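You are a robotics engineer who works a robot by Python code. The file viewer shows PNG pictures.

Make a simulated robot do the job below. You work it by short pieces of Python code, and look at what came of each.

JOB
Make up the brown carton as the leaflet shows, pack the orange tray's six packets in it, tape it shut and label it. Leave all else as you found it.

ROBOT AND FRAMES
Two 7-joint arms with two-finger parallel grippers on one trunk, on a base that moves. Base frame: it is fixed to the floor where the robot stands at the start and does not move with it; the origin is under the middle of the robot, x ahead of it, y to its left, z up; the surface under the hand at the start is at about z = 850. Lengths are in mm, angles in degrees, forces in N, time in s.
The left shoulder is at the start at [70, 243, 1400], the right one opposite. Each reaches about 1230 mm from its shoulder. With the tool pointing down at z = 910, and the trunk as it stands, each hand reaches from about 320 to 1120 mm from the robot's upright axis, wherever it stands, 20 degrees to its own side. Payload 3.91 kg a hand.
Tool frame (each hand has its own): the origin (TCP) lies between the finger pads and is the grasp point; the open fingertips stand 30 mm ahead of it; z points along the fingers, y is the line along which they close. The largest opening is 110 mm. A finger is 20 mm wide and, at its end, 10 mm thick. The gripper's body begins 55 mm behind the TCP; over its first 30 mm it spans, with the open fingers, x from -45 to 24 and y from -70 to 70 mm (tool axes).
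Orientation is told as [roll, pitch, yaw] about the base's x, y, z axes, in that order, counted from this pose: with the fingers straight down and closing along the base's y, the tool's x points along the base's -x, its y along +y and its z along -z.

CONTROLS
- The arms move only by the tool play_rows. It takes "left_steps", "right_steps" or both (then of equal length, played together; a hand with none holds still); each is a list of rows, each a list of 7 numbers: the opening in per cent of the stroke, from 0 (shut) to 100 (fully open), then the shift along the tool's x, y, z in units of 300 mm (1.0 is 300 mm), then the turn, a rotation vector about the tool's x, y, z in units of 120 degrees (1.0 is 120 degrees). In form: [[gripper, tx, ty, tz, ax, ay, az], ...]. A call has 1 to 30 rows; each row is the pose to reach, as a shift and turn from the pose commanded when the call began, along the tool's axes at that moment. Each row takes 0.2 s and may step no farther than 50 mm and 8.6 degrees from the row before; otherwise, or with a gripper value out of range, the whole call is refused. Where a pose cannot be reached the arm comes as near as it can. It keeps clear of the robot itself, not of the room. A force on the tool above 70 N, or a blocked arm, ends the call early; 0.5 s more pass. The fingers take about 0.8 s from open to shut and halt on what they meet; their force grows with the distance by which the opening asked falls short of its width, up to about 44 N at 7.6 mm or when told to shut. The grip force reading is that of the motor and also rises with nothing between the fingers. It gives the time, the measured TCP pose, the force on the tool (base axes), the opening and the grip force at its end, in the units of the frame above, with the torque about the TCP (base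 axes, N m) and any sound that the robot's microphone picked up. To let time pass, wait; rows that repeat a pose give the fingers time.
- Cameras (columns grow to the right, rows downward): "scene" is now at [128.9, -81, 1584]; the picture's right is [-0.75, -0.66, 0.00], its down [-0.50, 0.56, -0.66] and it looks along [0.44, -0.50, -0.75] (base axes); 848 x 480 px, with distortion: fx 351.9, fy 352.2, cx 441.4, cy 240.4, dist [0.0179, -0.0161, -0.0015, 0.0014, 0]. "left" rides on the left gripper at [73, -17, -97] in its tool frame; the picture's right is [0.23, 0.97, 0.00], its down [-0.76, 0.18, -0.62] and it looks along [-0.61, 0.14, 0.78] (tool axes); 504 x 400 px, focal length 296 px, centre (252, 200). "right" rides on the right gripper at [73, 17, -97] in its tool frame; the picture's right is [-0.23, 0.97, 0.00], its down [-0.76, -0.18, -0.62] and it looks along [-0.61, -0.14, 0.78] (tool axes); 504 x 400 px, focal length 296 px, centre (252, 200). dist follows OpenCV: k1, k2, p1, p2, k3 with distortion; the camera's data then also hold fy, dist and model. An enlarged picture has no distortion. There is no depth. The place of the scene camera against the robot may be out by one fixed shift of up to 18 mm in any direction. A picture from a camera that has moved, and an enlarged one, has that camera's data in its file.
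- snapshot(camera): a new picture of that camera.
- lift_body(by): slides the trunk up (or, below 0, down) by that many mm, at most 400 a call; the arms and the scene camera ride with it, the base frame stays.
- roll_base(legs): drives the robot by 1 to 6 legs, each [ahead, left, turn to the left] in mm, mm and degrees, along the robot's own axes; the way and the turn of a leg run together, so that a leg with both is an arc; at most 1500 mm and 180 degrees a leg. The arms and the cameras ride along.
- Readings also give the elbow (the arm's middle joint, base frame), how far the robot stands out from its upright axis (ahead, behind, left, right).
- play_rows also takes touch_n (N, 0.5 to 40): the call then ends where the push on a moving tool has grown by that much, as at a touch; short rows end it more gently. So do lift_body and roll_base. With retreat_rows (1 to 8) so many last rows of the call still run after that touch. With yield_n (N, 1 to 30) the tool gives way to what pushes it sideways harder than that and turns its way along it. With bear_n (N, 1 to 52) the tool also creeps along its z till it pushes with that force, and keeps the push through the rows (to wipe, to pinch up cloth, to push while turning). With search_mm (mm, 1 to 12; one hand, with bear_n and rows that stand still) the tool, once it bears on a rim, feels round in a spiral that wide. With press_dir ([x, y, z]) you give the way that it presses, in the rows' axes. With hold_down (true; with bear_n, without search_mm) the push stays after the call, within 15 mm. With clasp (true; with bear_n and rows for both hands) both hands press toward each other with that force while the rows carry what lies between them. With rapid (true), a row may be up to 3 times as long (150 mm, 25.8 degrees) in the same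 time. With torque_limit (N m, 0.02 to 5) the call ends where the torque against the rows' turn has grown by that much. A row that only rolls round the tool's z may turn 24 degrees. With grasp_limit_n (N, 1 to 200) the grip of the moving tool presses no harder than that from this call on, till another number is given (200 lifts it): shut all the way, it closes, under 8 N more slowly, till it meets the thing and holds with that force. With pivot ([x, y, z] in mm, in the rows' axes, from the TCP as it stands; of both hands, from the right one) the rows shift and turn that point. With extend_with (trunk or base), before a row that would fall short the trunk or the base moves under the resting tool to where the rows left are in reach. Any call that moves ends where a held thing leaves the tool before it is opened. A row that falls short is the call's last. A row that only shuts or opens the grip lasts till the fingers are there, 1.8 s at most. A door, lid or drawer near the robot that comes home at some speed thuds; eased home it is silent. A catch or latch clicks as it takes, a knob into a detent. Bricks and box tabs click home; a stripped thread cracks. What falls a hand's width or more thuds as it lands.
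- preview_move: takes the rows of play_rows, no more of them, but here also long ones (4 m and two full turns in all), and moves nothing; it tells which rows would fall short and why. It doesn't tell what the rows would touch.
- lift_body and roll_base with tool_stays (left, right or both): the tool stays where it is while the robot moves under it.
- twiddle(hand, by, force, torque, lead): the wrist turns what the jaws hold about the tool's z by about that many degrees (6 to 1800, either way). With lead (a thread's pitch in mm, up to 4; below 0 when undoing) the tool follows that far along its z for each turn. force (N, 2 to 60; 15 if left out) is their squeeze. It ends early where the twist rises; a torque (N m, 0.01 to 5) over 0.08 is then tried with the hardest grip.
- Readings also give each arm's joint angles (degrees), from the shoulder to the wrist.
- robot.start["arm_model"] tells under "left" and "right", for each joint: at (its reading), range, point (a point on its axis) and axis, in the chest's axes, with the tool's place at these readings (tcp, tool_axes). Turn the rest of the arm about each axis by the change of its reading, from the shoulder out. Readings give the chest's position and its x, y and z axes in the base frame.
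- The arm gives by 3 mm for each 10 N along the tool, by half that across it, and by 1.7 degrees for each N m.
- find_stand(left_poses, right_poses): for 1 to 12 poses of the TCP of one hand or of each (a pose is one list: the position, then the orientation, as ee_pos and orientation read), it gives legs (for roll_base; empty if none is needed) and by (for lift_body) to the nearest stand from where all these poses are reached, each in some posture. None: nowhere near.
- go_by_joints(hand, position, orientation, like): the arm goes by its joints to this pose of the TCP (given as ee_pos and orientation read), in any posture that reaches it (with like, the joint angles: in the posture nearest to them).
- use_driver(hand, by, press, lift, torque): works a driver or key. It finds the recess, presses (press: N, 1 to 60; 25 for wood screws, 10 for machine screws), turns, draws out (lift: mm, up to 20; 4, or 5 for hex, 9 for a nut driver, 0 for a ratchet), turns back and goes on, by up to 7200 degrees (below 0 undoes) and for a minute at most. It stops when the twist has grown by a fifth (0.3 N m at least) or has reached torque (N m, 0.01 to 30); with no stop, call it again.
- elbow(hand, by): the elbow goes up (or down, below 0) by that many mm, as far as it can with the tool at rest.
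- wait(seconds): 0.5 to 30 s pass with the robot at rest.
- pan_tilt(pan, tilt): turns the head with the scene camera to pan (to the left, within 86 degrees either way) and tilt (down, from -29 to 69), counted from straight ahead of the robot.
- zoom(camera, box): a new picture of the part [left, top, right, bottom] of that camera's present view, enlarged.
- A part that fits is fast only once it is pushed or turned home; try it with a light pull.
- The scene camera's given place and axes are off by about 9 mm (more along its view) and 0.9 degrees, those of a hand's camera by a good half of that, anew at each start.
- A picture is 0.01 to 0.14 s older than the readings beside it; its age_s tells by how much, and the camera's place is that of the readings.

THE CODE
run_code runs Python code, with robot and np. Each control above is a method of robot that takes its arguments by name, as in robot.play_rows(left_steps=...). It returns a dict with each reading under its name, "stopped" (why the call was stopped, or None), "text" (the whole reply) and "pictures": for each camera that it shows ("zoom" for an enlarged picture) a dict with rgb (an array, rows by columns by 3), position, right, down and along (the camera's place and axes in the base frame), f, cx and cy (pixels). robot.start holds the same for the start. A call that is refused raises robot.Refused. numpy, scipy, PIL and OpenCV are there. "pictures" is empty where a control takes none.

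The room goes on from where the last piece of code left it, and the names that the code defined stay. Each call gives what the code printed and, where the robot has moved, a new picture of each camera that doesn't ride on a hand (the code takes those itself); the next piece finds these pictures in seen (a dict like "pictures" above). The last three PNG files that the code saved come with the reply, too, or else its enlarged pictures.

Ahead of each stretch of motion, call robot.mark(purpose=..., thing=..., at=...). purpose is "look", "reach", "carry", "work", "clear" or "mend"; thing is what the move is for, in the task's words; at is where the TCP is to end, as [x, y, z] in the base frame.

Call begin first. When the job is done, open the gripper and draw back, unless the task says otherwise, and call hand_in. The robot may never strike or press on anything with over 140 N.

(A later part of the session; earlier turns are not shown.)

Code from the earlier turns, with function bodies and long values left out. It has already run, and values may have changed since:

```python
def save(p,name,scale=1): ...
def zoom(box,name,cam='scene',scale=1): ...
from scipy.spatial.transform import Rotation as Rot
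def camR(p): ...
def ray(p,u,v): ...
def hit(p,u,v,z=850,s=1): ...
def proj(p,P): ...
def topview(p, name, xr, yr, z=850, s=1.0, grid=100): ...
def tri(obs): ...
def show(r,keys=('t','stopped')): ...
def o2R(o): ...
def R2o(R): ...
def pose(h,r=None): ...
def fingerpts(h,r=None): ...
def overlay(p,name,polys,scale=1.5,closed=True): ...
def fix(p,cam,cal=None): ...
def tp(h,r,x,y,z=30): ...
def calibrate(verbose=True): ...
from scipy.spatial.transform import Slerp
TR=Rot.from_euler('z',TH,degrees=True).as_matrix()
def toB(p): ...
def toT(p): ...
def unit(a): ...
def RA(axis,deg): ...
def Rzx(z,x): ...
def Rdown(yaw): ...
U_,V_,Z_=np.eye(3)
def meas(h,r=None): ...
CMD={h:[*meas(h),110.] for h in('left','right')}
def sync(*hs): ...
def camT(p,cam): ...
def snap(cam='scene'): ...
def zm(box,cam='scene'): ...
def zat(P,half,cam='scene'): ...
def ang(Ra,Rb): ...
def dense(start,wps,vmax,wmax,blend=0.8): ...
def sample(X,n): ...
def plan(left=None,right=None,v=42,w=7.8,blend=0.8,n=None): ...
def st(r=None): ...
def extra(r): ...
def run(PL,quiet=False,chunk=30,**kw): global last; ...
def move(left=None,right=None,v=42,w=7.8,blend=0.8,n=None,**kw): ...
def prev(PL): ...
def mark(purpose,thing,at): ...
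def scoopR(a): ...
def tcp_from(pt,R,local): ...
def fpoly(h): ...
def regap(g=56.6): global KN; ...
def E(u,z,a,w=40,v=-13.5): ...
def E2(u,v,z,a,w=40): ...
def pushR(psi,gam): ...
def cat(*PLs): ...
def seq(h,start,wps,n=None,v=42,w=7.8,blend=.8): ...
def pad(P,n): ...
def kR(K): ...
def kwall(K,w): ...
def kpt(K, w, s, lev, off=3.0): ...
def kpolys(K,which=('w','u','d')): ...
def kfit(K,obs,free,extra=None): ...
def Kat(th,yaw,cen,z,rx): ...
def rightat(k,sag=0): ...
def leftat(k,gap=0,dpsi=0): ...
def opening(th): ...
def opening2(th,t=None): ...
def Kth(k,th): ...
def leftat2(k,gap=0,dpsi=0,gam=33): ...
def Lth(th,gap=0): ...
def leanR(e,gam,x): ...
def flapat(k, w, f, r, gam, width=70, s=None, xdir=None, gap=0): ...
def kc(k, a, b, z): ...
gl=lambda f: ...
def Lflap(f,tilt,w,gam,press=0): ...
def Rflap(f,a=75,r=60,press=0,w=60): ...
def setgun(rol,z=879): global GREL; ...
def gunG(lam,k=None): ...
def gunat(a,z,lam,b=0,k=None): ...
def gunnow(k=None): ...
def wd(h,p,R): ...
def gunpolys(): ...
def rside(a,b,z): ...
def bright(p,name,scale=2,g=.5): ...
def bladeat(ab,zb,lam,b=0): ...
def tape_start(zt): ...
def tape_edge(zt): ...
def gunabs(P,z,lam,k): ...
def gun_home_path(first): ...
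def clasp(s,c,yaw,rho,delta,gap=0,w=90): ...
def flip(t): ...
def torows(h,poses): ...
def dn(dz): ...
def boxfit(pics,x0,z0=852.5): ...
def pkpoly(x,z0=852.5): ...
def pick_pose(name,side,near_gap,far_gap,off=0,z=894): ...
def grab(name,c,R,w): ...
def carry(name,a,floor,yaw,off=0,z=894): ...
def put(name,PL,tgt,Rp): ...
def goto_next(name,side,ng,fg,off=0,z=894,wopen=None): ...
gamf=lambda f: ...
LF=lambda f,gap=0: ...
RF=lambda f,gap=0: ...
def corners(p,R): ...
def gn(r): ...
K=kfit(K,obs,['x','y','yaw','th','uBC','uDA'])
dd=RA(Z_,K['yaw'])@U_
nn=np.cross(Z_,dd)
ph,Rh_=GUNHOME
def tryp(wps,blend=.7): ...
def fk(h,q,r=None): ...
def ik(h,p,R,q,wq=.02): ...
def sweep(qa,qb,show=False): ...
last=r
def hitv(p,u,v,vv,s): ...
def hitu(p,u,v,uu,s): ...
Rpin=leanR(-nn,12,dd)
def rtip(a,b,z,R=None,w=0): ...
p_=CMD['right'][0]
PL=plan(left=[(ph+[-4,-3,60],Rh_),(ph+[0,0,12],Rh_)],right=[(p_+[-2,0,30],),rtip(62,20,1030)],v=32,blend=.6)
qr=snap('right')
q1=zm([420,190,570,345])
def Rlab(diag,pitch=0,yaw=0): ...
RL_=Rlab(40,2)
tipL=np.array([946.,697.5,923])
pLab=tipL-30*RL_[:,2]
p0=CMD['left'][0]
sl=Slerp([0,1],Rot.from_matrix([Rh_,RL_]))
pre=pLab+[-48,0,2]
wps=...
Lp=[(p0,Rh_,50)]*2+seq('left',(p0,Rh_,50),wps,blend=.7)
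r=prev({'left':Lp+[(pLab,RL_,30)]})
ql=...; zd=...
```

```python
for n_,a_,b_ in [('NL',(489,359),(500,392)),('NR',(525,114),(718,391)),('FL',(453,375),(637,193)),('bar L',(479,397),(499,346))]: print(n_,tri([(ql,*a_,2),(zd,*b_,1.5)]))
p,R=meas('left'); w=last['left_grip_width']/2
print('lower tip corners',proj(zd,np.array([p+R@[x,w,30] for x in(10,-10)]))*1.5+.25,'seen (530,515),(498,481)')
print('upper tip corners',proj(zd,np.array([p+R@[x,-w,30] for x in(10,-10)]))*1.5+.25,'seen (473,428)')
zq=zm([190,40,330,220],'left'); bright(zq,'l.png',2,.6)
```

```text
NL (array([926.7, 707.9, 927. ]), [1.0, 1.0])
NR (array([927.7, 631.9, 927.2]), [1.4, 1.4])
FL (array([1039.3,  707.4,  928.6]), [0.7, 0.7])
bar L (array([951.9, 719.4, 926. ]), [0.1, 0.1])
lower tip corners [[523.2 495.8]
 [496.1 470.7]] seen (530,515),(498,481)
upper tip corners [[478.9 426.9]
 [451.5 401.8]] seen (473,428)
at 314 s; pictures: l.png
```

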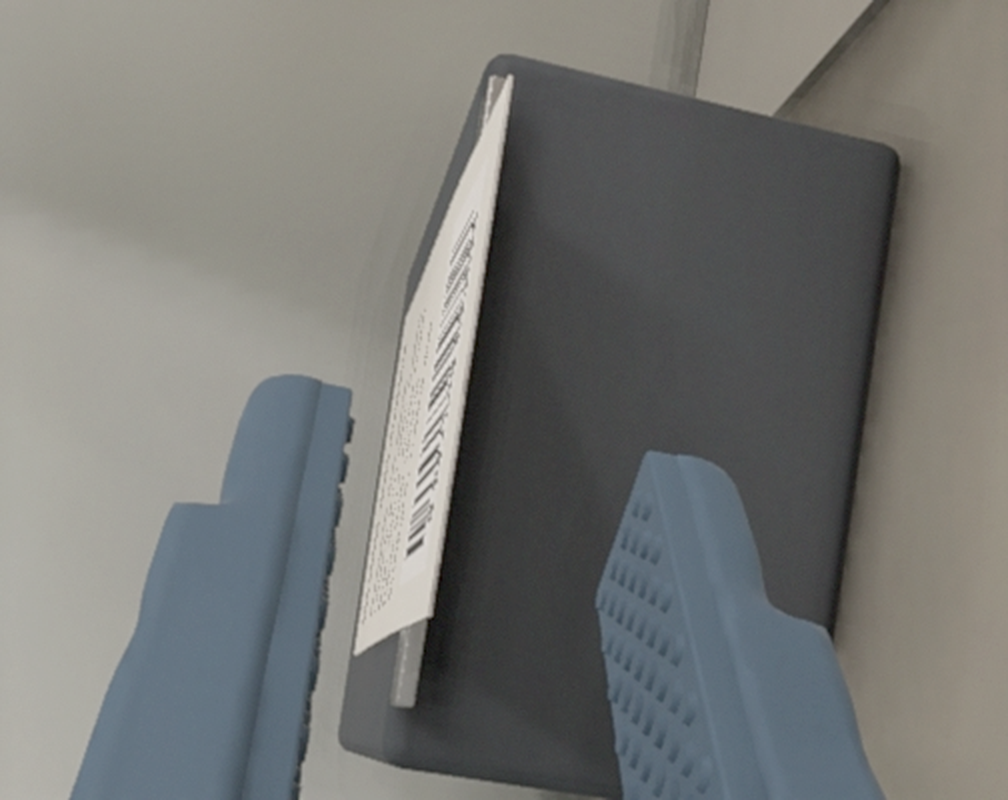

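```python
sync('left'); ql0=ql
tipL=np.array([942.,695.5,926.5]); pLab=tipL-30*RL_[:,2]
mark('reach','label',pLab)
move(left=[(pLab+[-22,-.5,0],RL_,22),(pLab,RL_,16)],v=12,blend=.3); print(meas('left')[0]-pLab,last['chest position'])
ql=snap('left'); save(ql,'l.png',2)
zd=zm([170,150,250,210]); bright(zd,'z2.png',1.5,.6)
```

```text
>> left joints allow a turn about the tool's z of: [150.0, -190.0]
t 315.9 stopped: None
  L [918.8 713.5 927. ] z [0.77, -0.64, -0.03] x [-0.64, -0.77, -0.0] F [0.5 0.7 0. ] M [-0.01, -0.0, -0.03] w 16.0 gf 0.1 q [ 39  42 -21  32 143 -67 -17] err 1.4 0.1
  R [ 720.8  -89.6 1058.3] z [-0.01, 0.21, -0.98] x [1.0, 0.04, -0.0] F [-0.4  0.5  0.2] M [-0.02, -0.01, 0.02] w 0.1 gf 34.3 q [  85   42 -100  109   87  -67 -115] err 1.1 0.0
[-0.3 -1.3 -0.5] [-67.2, -553.8, 1401.3]
at 316 s; pictures: scene, l.png, z2.png
```

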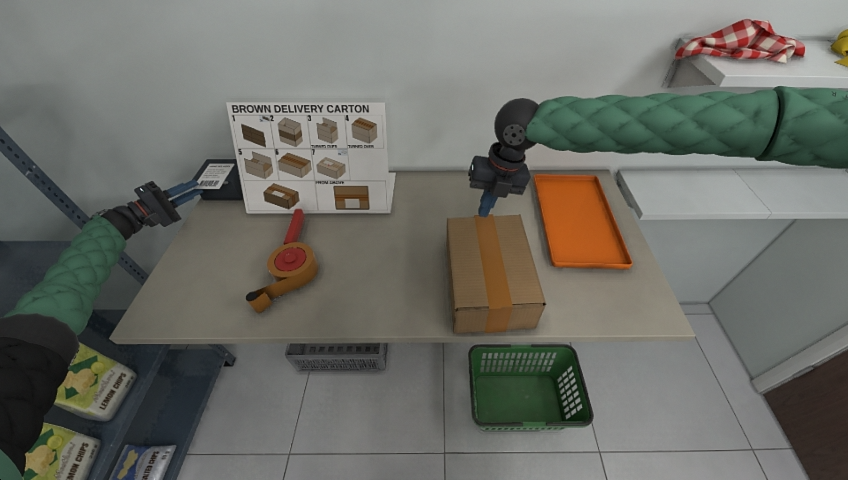

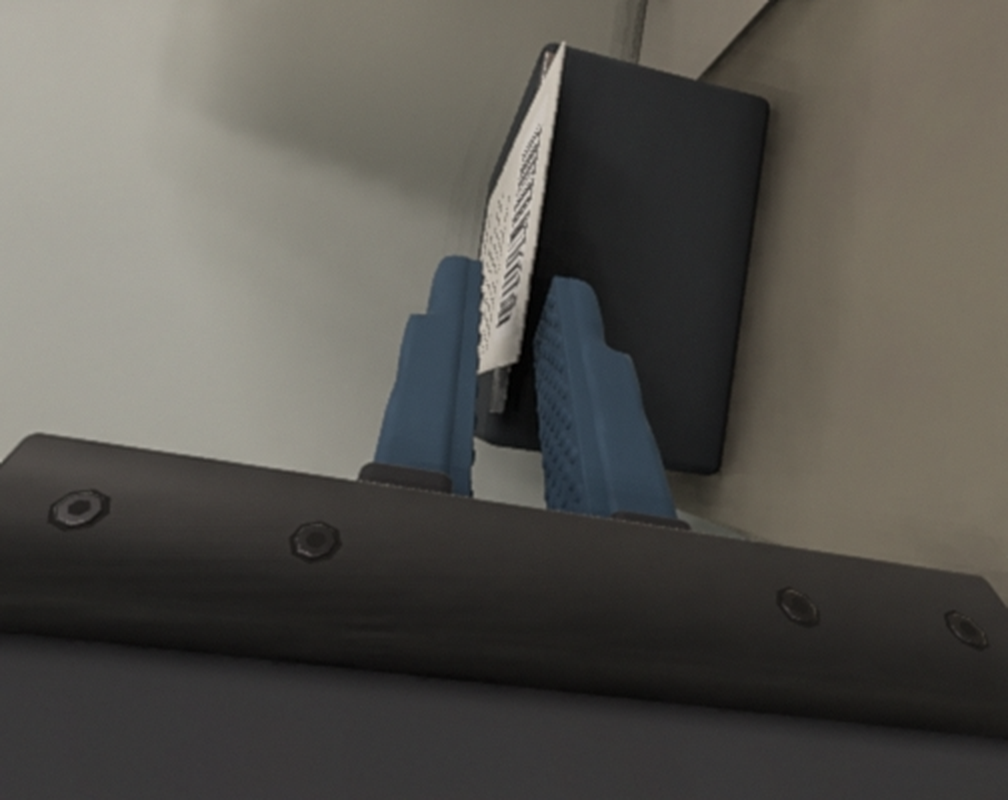

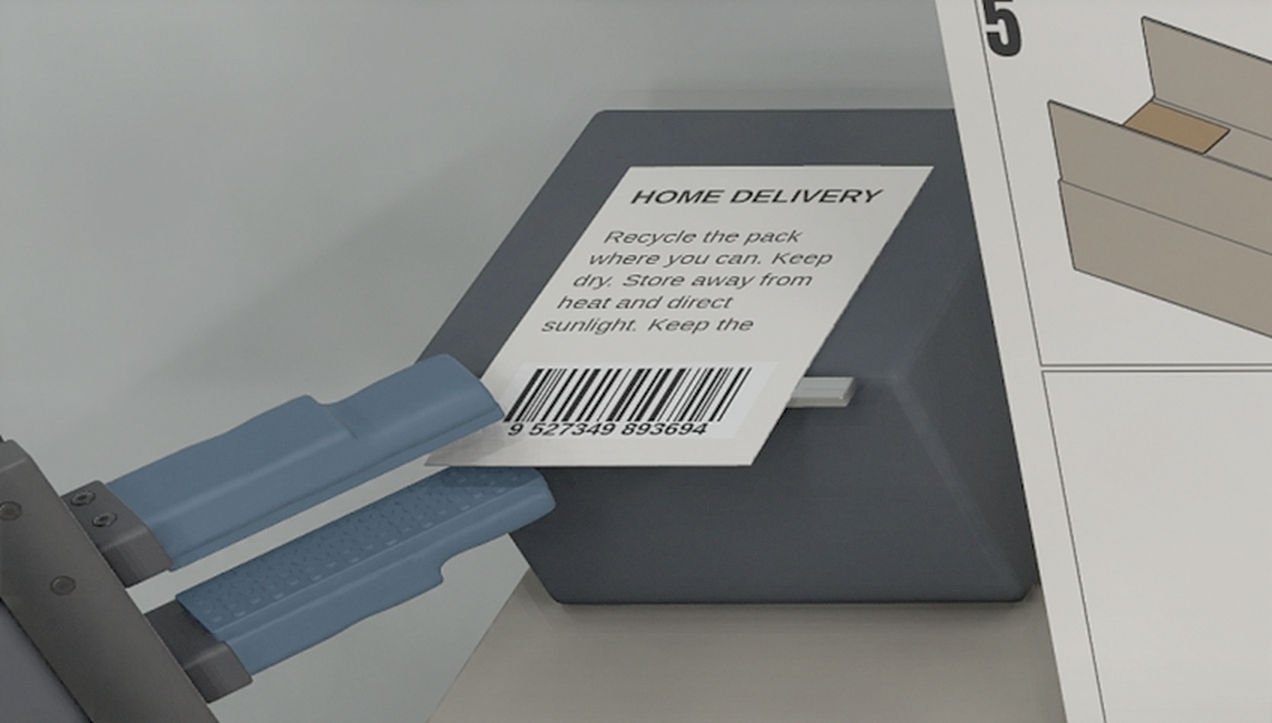

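```python
print(tri([(ql0,525,114,2),(ql,565,42,2)]),tri([(ql,565,42,2),(zd,751,464,1.5)]),tri([(ql,518,362,2),(zd,425,465,1.5)]))
for uu in(927,930): print(hitu(ql,518,362,uu,2),hitu(ql,565,42,uu,2),hitu(ql0,489,359,uu,2))
p,R=meas('left'); w=last['left_grip_width']/2
print('tips',[np.round(p+R@[10,s*w,30],1) for s in(-1,1)],proj(ql,np.array([p+R@[10,s*w,30] for s in(-1,1)]))*2+.5,'seen (481,262),(555,278)')
print('tips far',proj(ql,np.array([p+R@[-10,s*w,30] for s in(-1,1)]))*2+.5,'seen lower (535,335)')
```

```text
(array([942.4, 625.2, 926.1]), [0.5, 0.5]) (array([929.3, 633.1, 926.5]), [1.7, 1.7]) (array([927.8, 708.4, 926.8]), [1.3, 1.3])
[927.  709.2 928.1] [927.  635.7 928.5] [927.  708.5 927.8]
[930.  708.9 927.5] [930.  633.7 927.9] [930.  708.2 927.4]
tips [array([935.5, 686.4, 934. ]), array([935.1, 686.7, 918. ])] [[501.1 265. ]
 [566.  279. ]] seen (481,262),(555,278)
tips far [[483.6 335. ]
 [543.6 346.8]] seen lower (535,335)
at 316 s; pictures: none, as the robot has not moved
```

```python
pg_=CMD['left'][0]+[1,0,-2.2]
mark('work','label',pg_+[-120,0,12])
run({'left':[(pg_,RL_,9),(pg_,RL_,0),(pg_,RL_,0)]})
pLg,RLg=meas('left')
zd0=zm([170,150,250,210]); bright(zd0,'z1.png',1.5,.6)
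run({'left':[(pg_+[-d,0,z],RL_,0) for d,z in((3,0),(8,.3),(15,.8),(24,1.5))]})
ql=snap('left'); save(ql,'l.png',2)
zd=zm([170,150,250,210]); bright(zd,'z2.png',1.5,.6)
```

```text
>> left joints allow a turn about the tool's z of: [150.0, -190.0]
t 317.2 stopped: None
  L [918.6 714.6 927.1] z [0.76, -0.65, -0.03] x [-0.65, -0.76, -0.0] F [-3.3 -1.   4.6] M [-0.11, -0.18, 0.19] w 0.0 gf 43.1 q [ 40  42 -21  30 143 -68 -18] err 2.3 0.4
  R [ 720.9  -89.5 1058.1] z [-0.01, 0.21, -0.98] x [1.0, 0.04, -0.0] F [0.4 0.9 0.2] M [0.02, -0.04, 0.01] w 0.1 gf 34.6 q [  85   42 -100  109   87  -67 -115] err 1.1 0.0
  >> left joints allow a turn about the tool's z of: [160.0, -190.0]
t 318.4 stopped: None
  L [901.9 714.2 927.8] z [0.77, -0.64, -0.03] x [-0.64, -0.77, 0.0] F [17.6 -0.4  4.4] M [-0.1, -0.22, 0.19] w 0.0 gf 43.2 q [ 34  44 -19  38 144 -65 -16] err 6.0 0.6
  R [ 722.8  -90.8 1057. ] z [-0.01, 0.21, -0.98] x [1.0, 0.04, -0.0] F [ 0.6 -0.2 -0.2] M [-0.03, -0.01, 0.03] w 0.1 gf 34.2 q [  85   42 -100  109   87  -67 -115] err 2.3 0.1
at 318 s; pictures: scene, z1.png, l.png, z2.png
```

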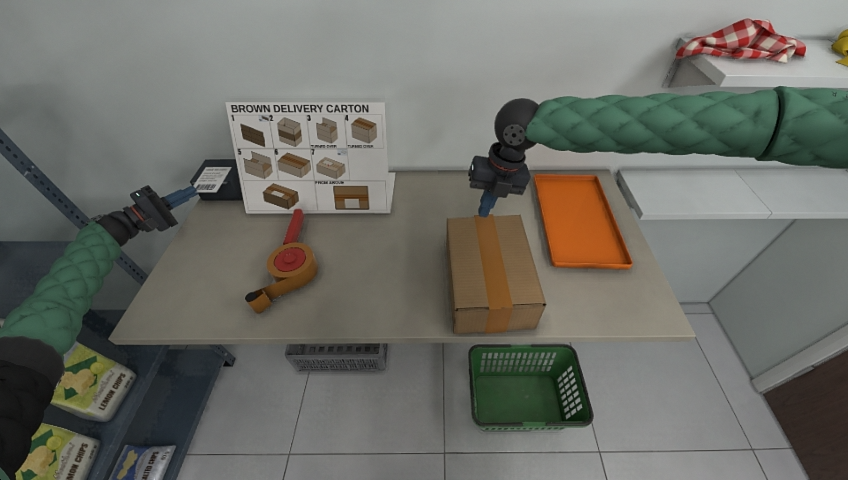

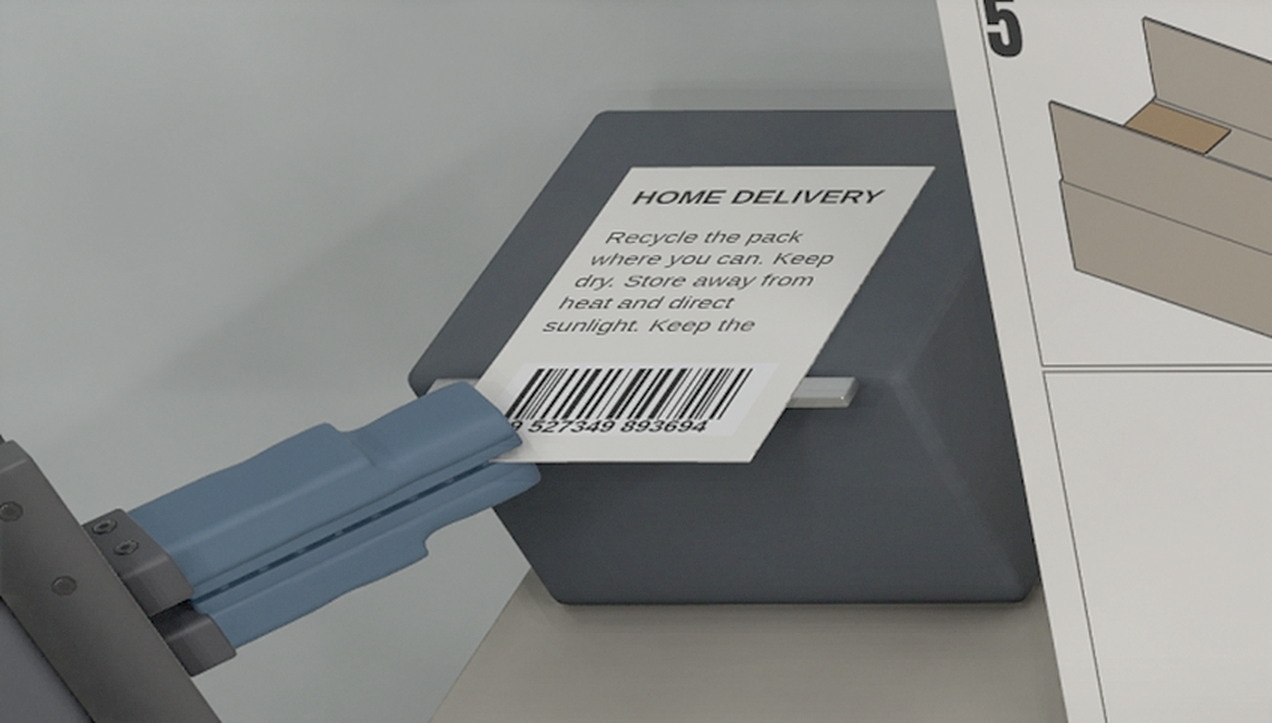

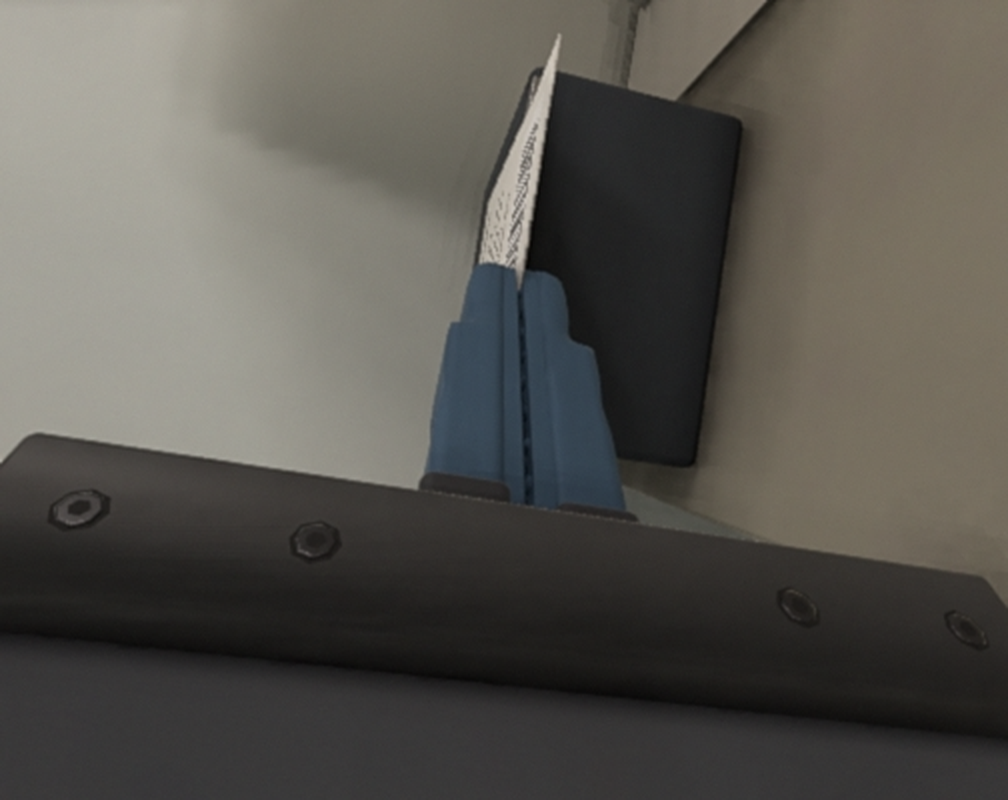

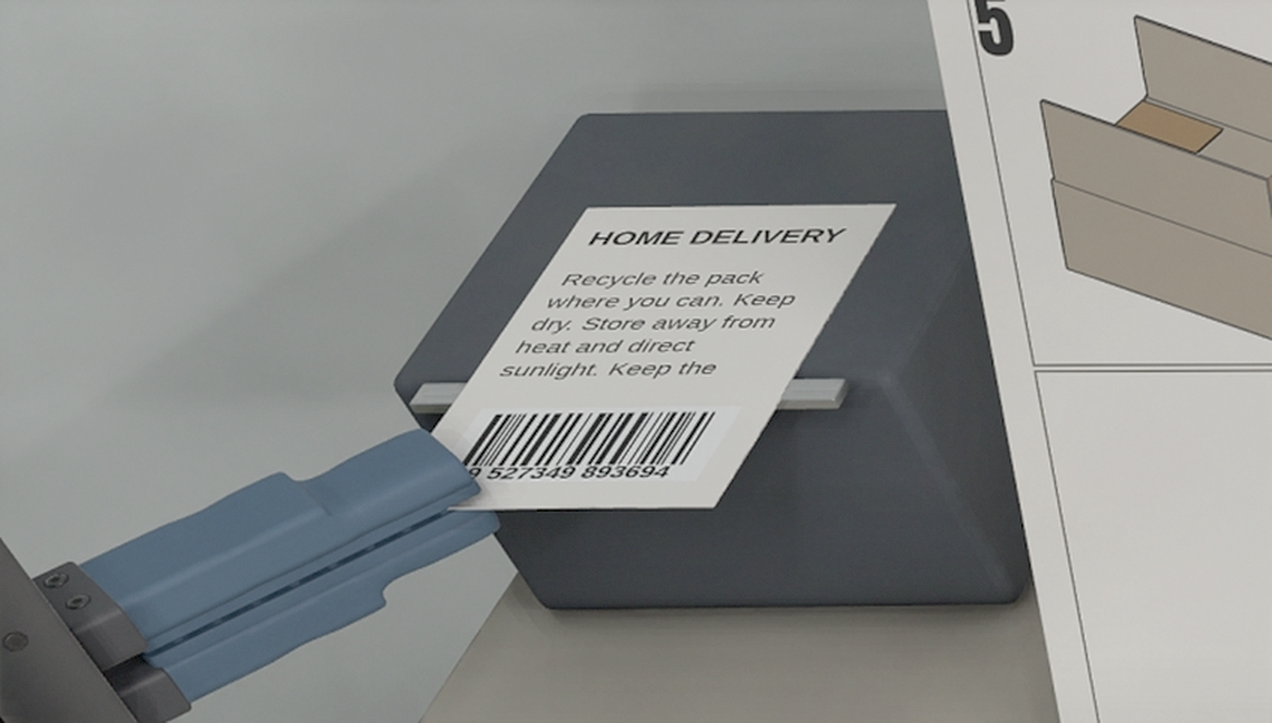

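```python
p_=CMD['left'][0]
run({'left':[(p_+[d,0,z],Rlab(40,pt_),0) for d,z,pt_ in((3,1.5,1.2),(4,3.5,.3),(4,6,-.5),(4,9,-1))]})
ql=snap('left'); save(ql,'l.png',2)
zd=zm([170,150,250,210]); bright(zd,'z2.png',1.5,.6)
```

```text
>> left joints allow a turn about the tool's z of: [160.0, -190.0]
t 320.3 stopped: None
  L [898.9 713.2 935.9] z [0.77, -0.64, 0.02] x [-0.64, -0.77, -0.0] F [-0.6  0.7  0.2] M [-0.0, 0.02, 0.0] w 0.0 gf 43.1 q [ 34  42 -13  38 140 -67 -16] err 1.9 0.1
  R [ 721.5  -89.2 1059.7] z [-0.01, 0.21, -0.98] x [1.0, 0.04, -0.0] F [0.  0.5 0.2] M [-0.02, -0.02, 0.01] w 0.1 gf 33.9 q [  85   42 -100  109   86  -67 -115] err 1.3 0.0
at 320 s; pictures: scene, l.png, z2.png
```

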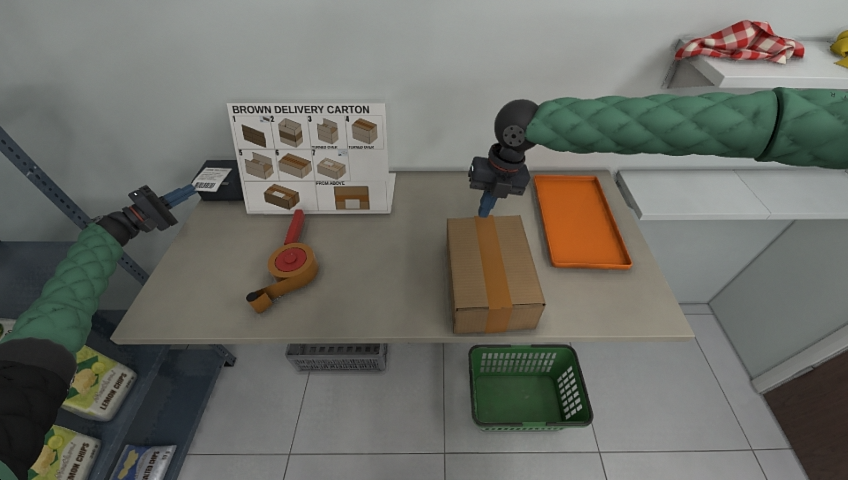

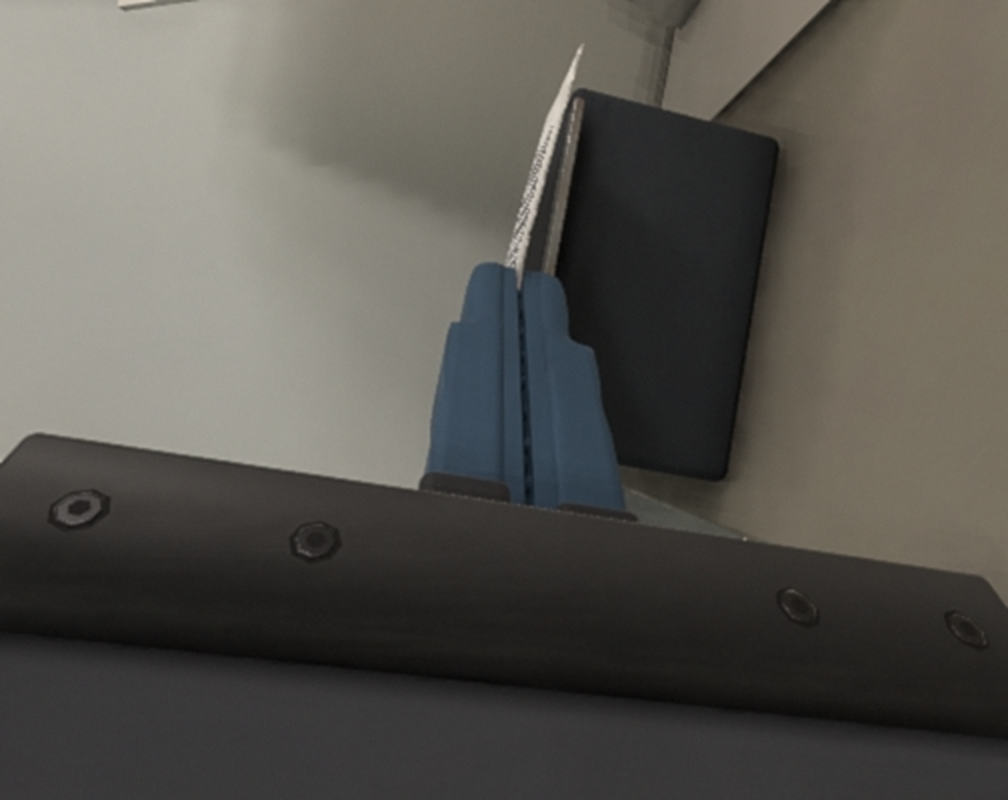

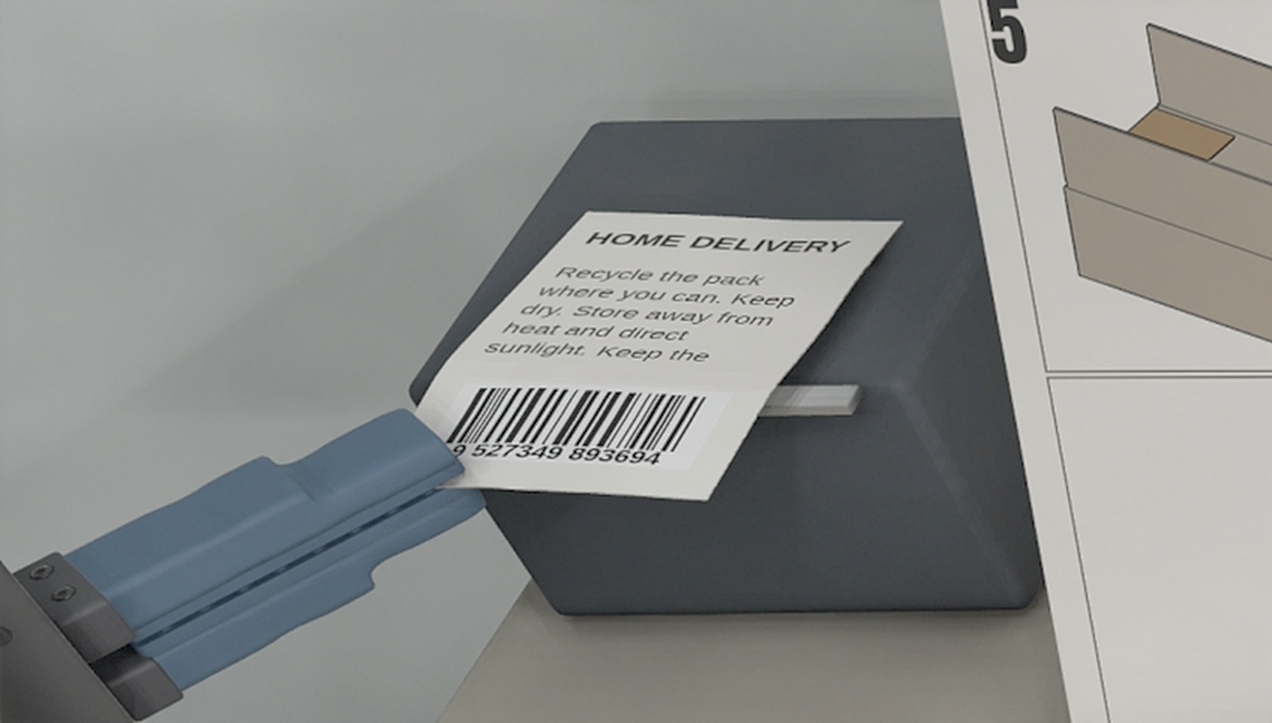

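```python
sync('left'); p_=CMD['left'][0]; R_=CMD['left'][1]
move(left=[(p_+[-40,0,12],R_)],v=6,blend=0,touch_n=7)
ql=snap('left'); save(ql,'l.png',2)
zd=zm([160,150,250,220]); bright(zd,'z2.png',1.5,.6)
```

```text
>> left joints allow a turn about the tool's z of: [160.0, -190.0]
t 322.4 stopped: None
  L [859.7 714.8 948.9] z [0.77, -0.64, 0.02] x [-0.64, -0.77, -0.0] F [-0.5  0.1 -0.7] M [0.02, 0.0, 0.0] w 0.0 gf 43.4 q [ 26  45  -9  49 142 -64 -12] err 2.0 0.0
  R [ 721.6  -89.2 1059.6] z [-0.01, 0.21, -0.98] x [1.0, 0.04, -0.0] F [-1.3 -0.5  0.2] M [-0.0, 0.03, 0.04] w 0.1 gf 33.8 q [  85   42 -100  109   87  -67 -115] err 1.1 0.0
at 322 s; pictures: scene, l.png, z2.png
```

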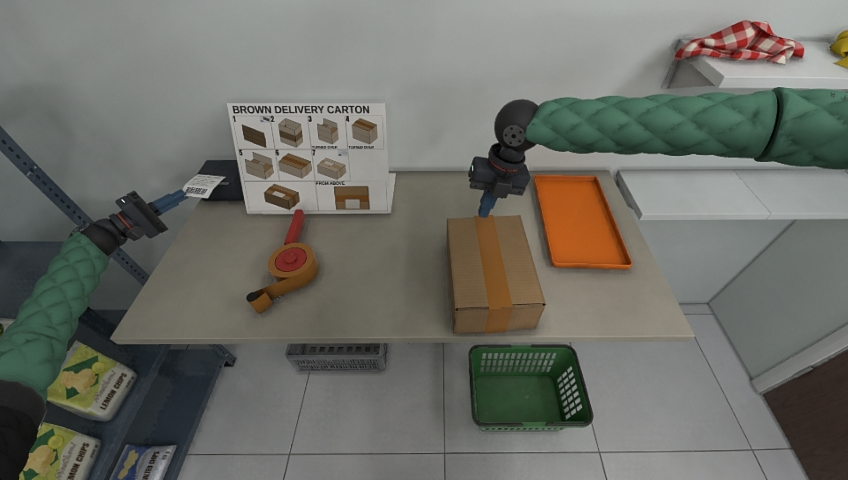

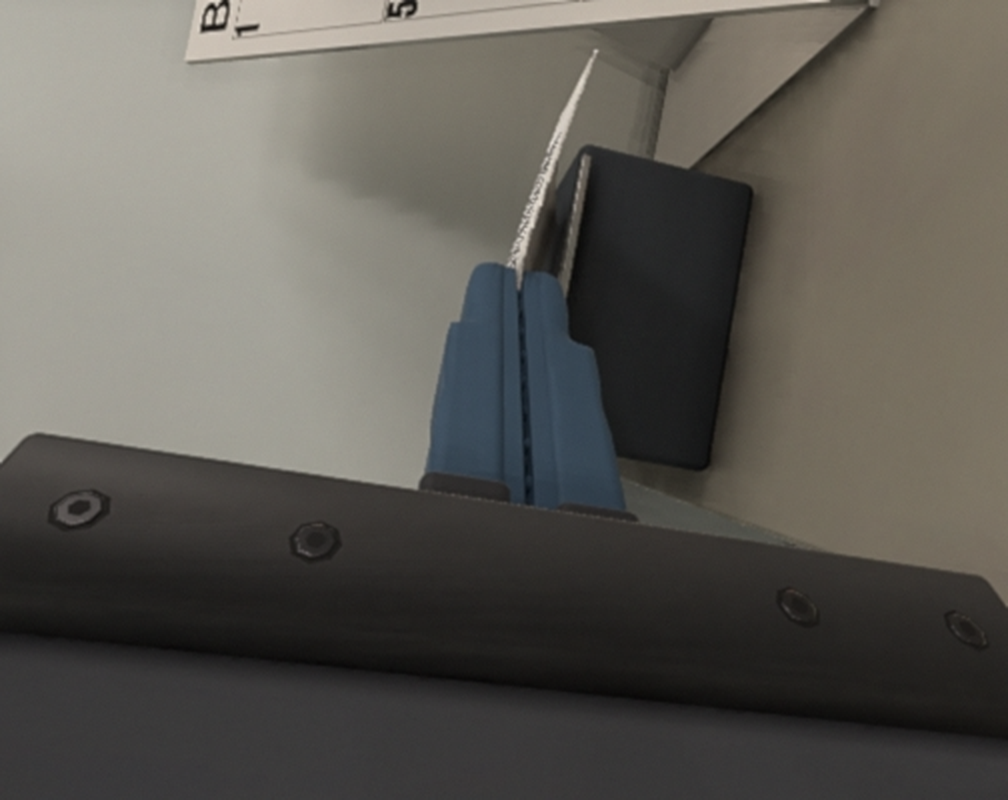

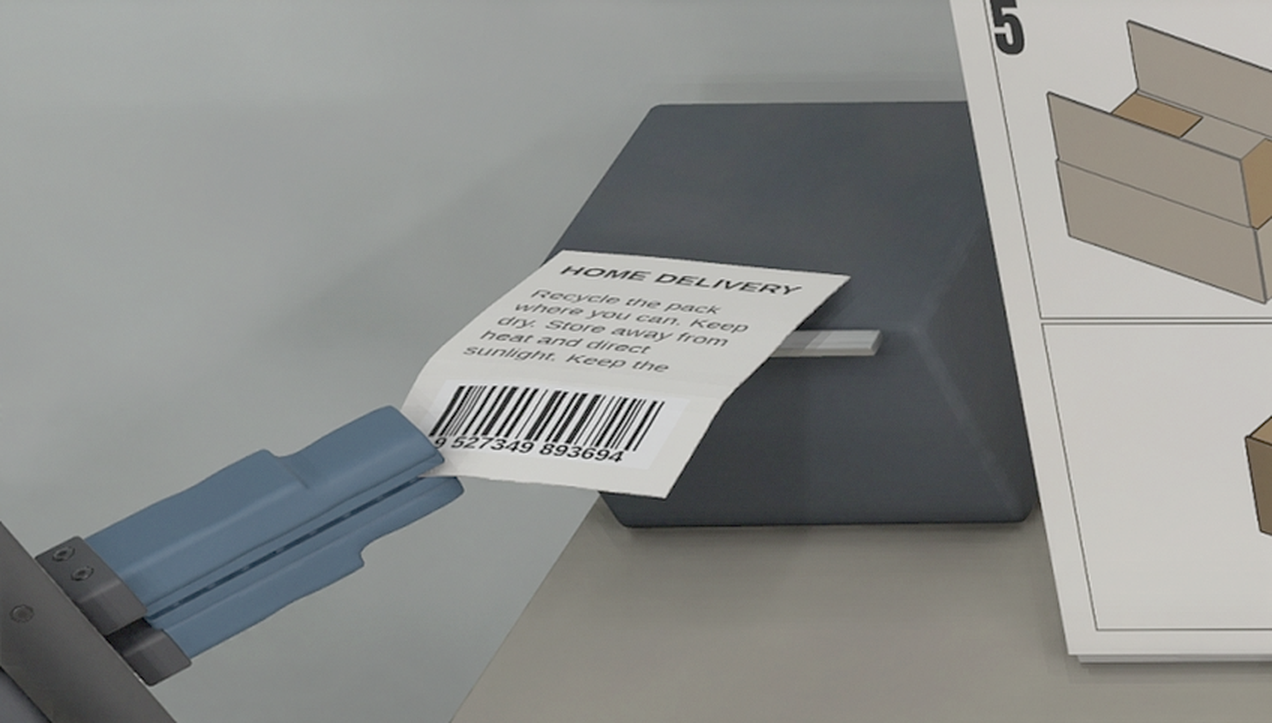

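```python
sync('left'); p_=CMD['left'][0]
Rc=Rlab(40,-1,K['yaw'])
def ltip(a,b,z,R=None,w=0): R=Rc if R is None else R; return (kc(K,a,b,z)-30*R[:,2],R,w)
Lp=seq('left',CMD['left'],[(p_+[-50,-10,50],),(np.array([690,470,1050.]),Rc),ltip(-42,200,1035)],v=36,blend=.9)
r=prev({'left':Lp+[ltip(-42,71,1025),ltip(-42,71,972,Rlab(40,8,K['yaw']))]})
if 'every row' in r['text']:
    mark('carry','label',ltip(-42,71,972)[0])
    run({'left':Lp}); print(toT(np.array(last['left_elbow'])))
    zd=zm([340,210,480,330]); bright(zd,'z2.png',1.5,.7)
    ql=snap('left'); save(ql,'l.png',2); qr=snap('right'); save(qr,'r.png',2)
```

```text
24 rows; every row is in reach
  >> left joints allow a turn about the tool's z of: [200.0, -210.0]
t 327.8 stopped: None
  L [ 584.4  110.5 1033.9] z [0.79, -0.62, 0.02] x [-0.62, -0.79, 0.0] F [ 0.4  0.4 -0.4] M [-0.02, 0.03, -0.04] w 0.0 gf 43.2 q [  8  50 -47 129 131  20  -4] err 1.1 0.3
  R [ 722.5  -91.1 1058.3] z [-0.01, 0.21, -0.98] x [1.0, 0.04, -0.0] F [-0.5  0.6  0.4] M [0.01, 0.01, 0.0] w 0.1 gf 34.6 q [  85   41 -100  108   87  -67 -116] err 1.9 0.0
[ 142.3  640.3 1039.1]
at 328 s; pictures: scene, z2.png, l.png, r.png
```

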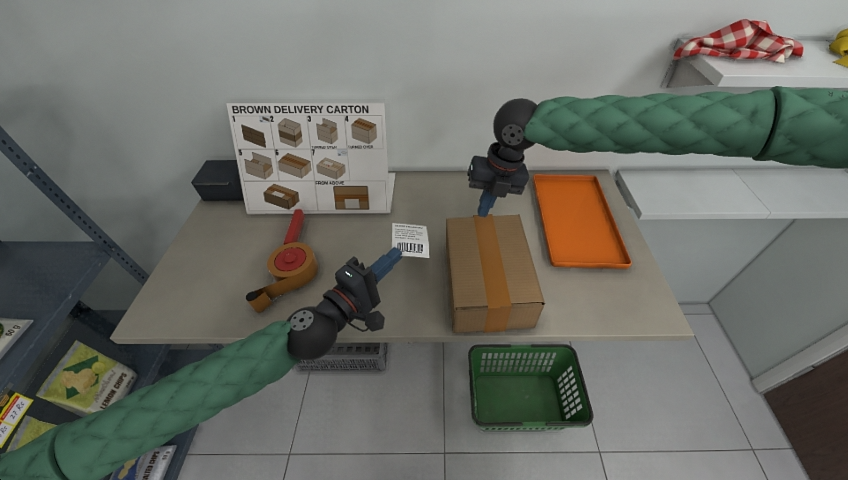

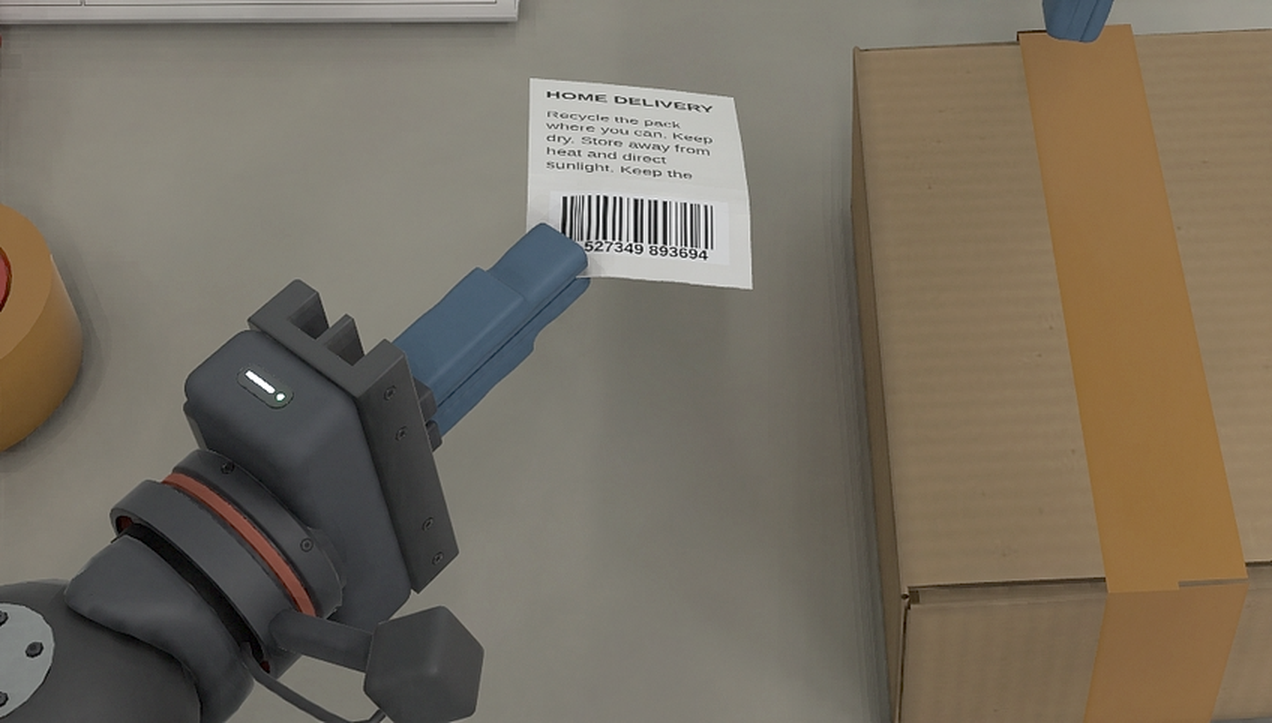

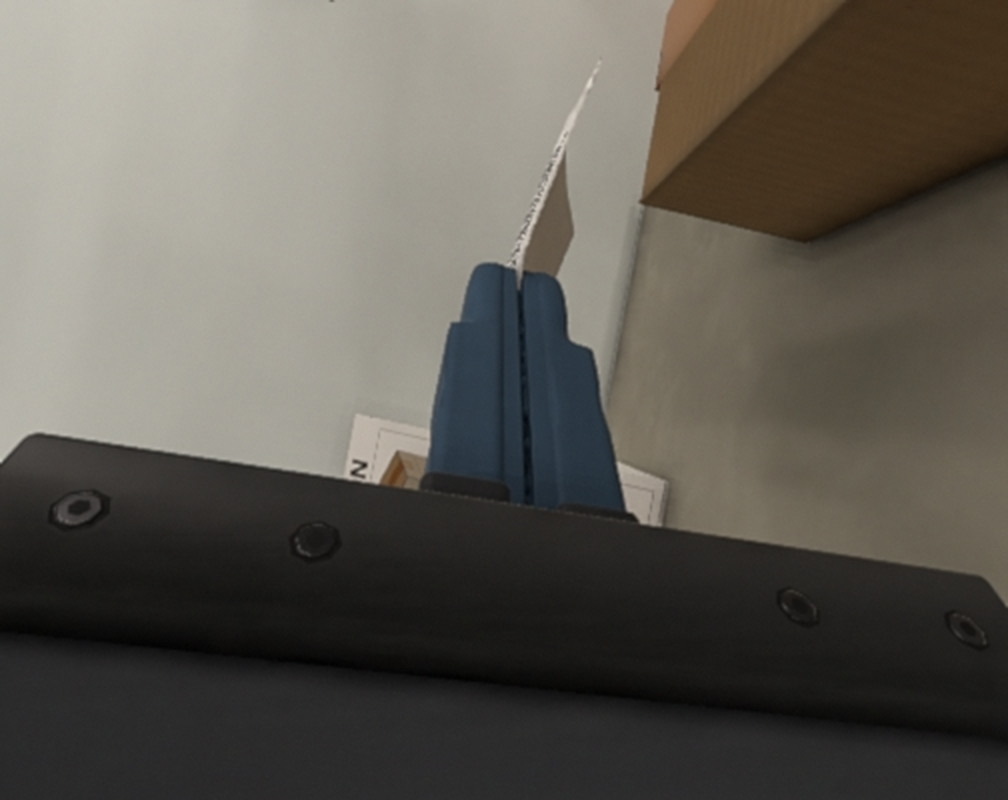

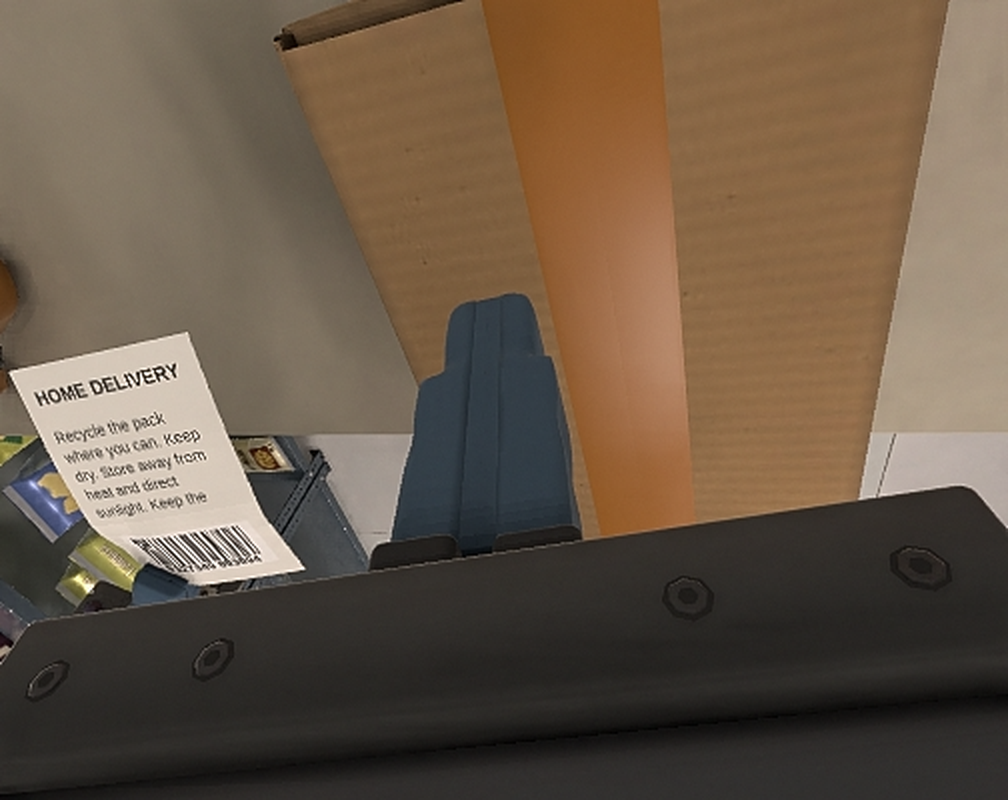

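```python
LB={}
for n_,o_ in dict(FL=[(zd,529,78,1.5),(qr,11,371,2)],FR=[(zd,734,98,1.5),(qr,186,332,2)],NR=[(zd,752,289,1.5),(qr,305,570,2)],NR2=[(zd,752,289,1.5),(ql,601,58,2)],MR=[(zd,747,189,1.5),(qr,266,515,2)],ML=[(zd,527,172,1.5),(qr,100,533,2)]).items():
    X,e=tri(o_); LB[n_]=X; p,R=meas('left'); print(n_,X,e,'rel tip',np.round((X-p-30*R[:,2])@np.c_[dd,nn,Z_],1))
q1=zm([420,190,570,345]); save(q1,'z1.png',1.5)
# carton top corners and tape
c0=kc(K,0,0,0); B_=np.c_[dd,nn,Z_]
X,e=tri([(zd,853,48,1.5),(qr,276,41,2)]); print('far-left corner',(X-c0)@B_,e)
for nm,im,uv,s in [('FLc',zd,(853,49),1.5),('NLc',zd,(901,598),1.5),('tapeL far',zd,(1018,42),1.5),('tapeL near',zd,(1105,578),1.5),('tapeR near',zd,(1245,563),1.5),('tapeR far',zd,(1131,36),1.5),('r left edge',qr,(418,383),2),('r tapeL',qr,(540,290),2),('r tapeR',qr,(677,290),2)]:
    print(nm,np.round((hit(im,*uv,955,s)-c0)@B_,1))
```

```text
FL [ 705.7  114.9 1014.7] [0.7, 0.7] rel tip [ 98.5  19.3 -19.7]
FR [ 709.7   39.9 1000.3] [0.2, 0.2] rel tip [ 99.7 -55.8 -34.1]
NR [ 599.    29.9 1023.5] [0.6, 0.6] rel tip [-11.4 -61.7 -10.8]
NR2 [ 597.5   31.1 1027.1] [1.1, 1.1] rel tip [-12.8 -60.5  -7.3]
MR [ 639.4   30.7 1025.9] [2.9, 2.9] rel tip [ 29.1 -62.4  -8.5]
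ML [ 637.2  106.1 1037.7] [2.0, 2.0] rel tip [29.7 13.   3.4]
far-left corner [128.8  94.6 950.6] [1.0, 1.0]
FLc [124.7  95.6 955. ]
NLc [-134.7   92.2  955. ]
tapeL far [126.   26.9 955. ]
tapeL near [-129.8   23.2  955. ]
tapeR near [-125.9  -24.8  955. ]
tapeR far [127.7 -20.5 955. ]
r left edge [ -8.6  89.6 955. ]
r tapeL [ 32.2  24.8 955. ]
r tapeR [ 26.6 -24.7 955. ]
at 328 s; pictures: z1.png
```

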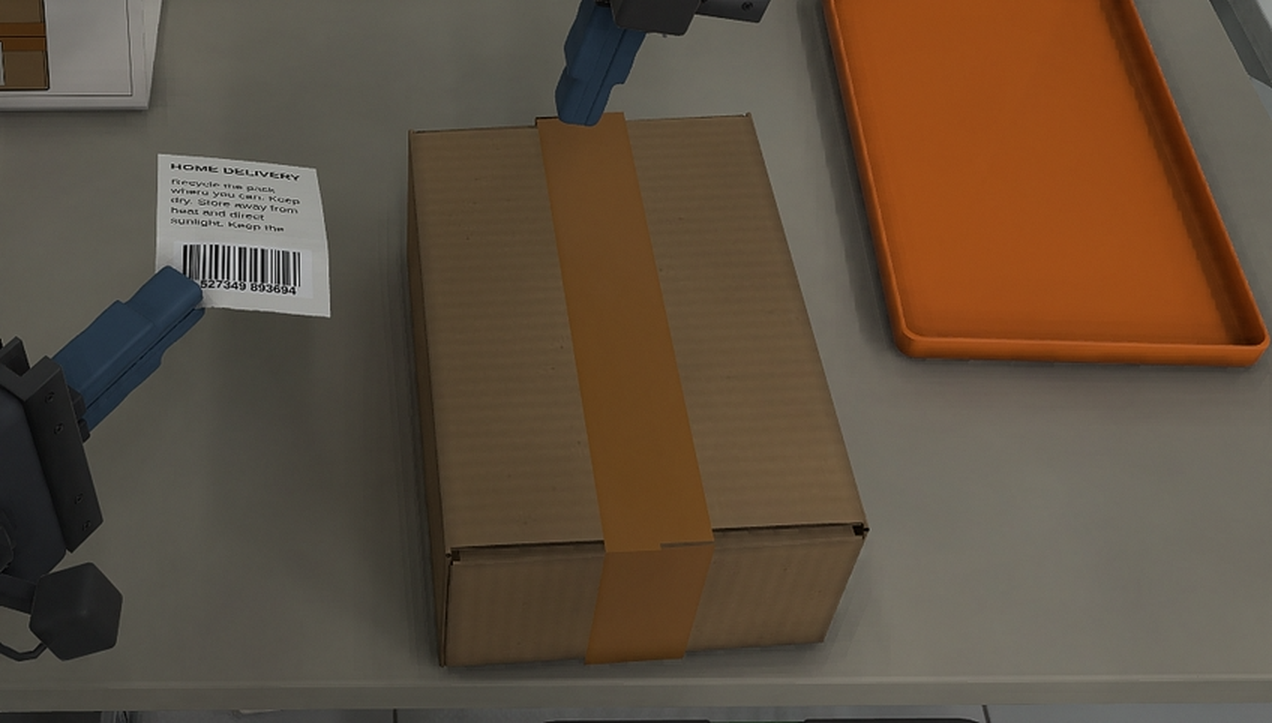

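```python
p,R=meas('left'); tip=p+30*R[:,2]
LB['NR']=(LB['NR']+LB['NR2'])/2; LBt={k:R.T@(v-tip) for k,v in LB.items() if k!='NR2'}
TOP=955.5
def Rpl(rho,pb): return RA(nn,pb)@RA(dd,-rho)@Rlab(40,-1,K['yaw'])
def report(rho,pb,a,b,h):
    R=Rpl(rho,pb); t=kc(K,a,b,TOP+h); f=lambda x:(t+R@np.array(x,float)-kc(K,0,0,TOP))@B_
    print('rho',rho,'pb',pb,{k:np.round(f(v),1).tolist() for k,v in LBt.items()})
    pts=[f([x,np.interp(s,[0,22,22.1,55,70],[10,10,15,21,22]),-s]) for x in(-10,10) for s in np.arange(0,70,2.)]
    print('  finger low',round(min(q[2] for q in pts if q[1]<94.5),1),'body',[np.round(f([24,y,-85])).tolist() for y in(20,70)])
for rho,pb in((0,0),(5,3),(7,3),(7,6),(9,6)): report(rho,pb,-44,72,22)
```

```text
rho 0 pb 0 {'FL': [53.1, 91.7, 2.4], 'FR': [54.6, 16.6, -11.9], 'NR': [-57.1, 10.9, 13.0], 'MR': [-16.0, 9.7, 13.6], 'ML': [-15.7, 85.2, 25.4]}
  finger low 1.8 body [[-126.0, 108.0, 1.0], [-125.0, 107.0, -49.0]]
rho 5 pb 3 {'FL': [51.9, 89.9, -4.3], 'FR': [53.0, 13.8, -12.1], 'NR': [-57.3, 10.3, 19.0], 'MR': [-16.1, 9.2, 17.6], 'ML': [-15.6, 85.4, 22.7]}
  finger low 1.4 body [[-127.0, 106.0, 2.0], [-129.0, 101.0, -48.0]]
rho 7 pb 3 {'FL': [51.8, 89.1, -5.0], 'FR': [53.1, 12.9, -10.1], 'NR': [-57.2, 10.2, 21.1], 'MR': [-16.0, 9.1, 19.7], 'ML': [-15.6, 85.5, 22.2]}
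  finger low 0.6 body [[-127.0, 105.0, 1.0], [-129.0, 98.0, -49.0]]
rho 7 pb 6 {'FL': [50.3, 89.1, -10.0], 'FR': [51.3, 12.9, -15.2], 'NR': [-57.2, 10.2, 21.7], 'MR': [-16.2, 9.1, 18.2], 'ML': [-15.6, 85.5, 20.7]}
  finger low 3.0 body [[-128.0, 105.0, 5.0], [-132.0, 98.0, -45.0]]
rho 9 pb 6 {'FL': [50.2, 88.4, -10.6], 'FR': [51.5, 12.0, -13.1], 'NR': [-57.0, 10.2, 23.9], 'MR': [-16.0, 9.1, 20.4], 'ML': [-15.7, 85.5, 20.2]}
  finger low 1.9 body [[-128.0, 104.0, 4.0], [-132.0, 96.0, -45.0]]
at 328 s; pictures: none, as the robot has not moved
```

```python
sync('left'); Rp_=Rpl(5,3)
mark('carry','label',ltip(-43.5,71,TOP+27,Rp_)[0])
move(left=[ltip(-43.5,120,1028,Rp_),ltip(-43.5,71,1012,Rp_),ltip(-43.5,71,1000,Rp_)],v=26,blend=.6,quiet=True)
p,R=meas('left'); print((p+30*R[:,2]-kc(K,0,0,TOP))@B_)
zd=zm([430,215,530,300]); 
def labrect(z=TOP): return np.array([kc(K,a,b,z) for a,b in((-58,9.5),(56,9.5),(56,85.5),(-58,85.5))])
overlay(zd,'z2.png',[labrect()]); qr=snap('right'); overlay(qr,'r.png',[labrect()],2); save(snap('left'),'l.png',2)
```

```text
>> left joints allow a turn about the tool's z of: [220.0, -220.0]
[-46.2  69.   46. ]
at 330 s; pictures: scene, z2.png, r.png, l.png
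```

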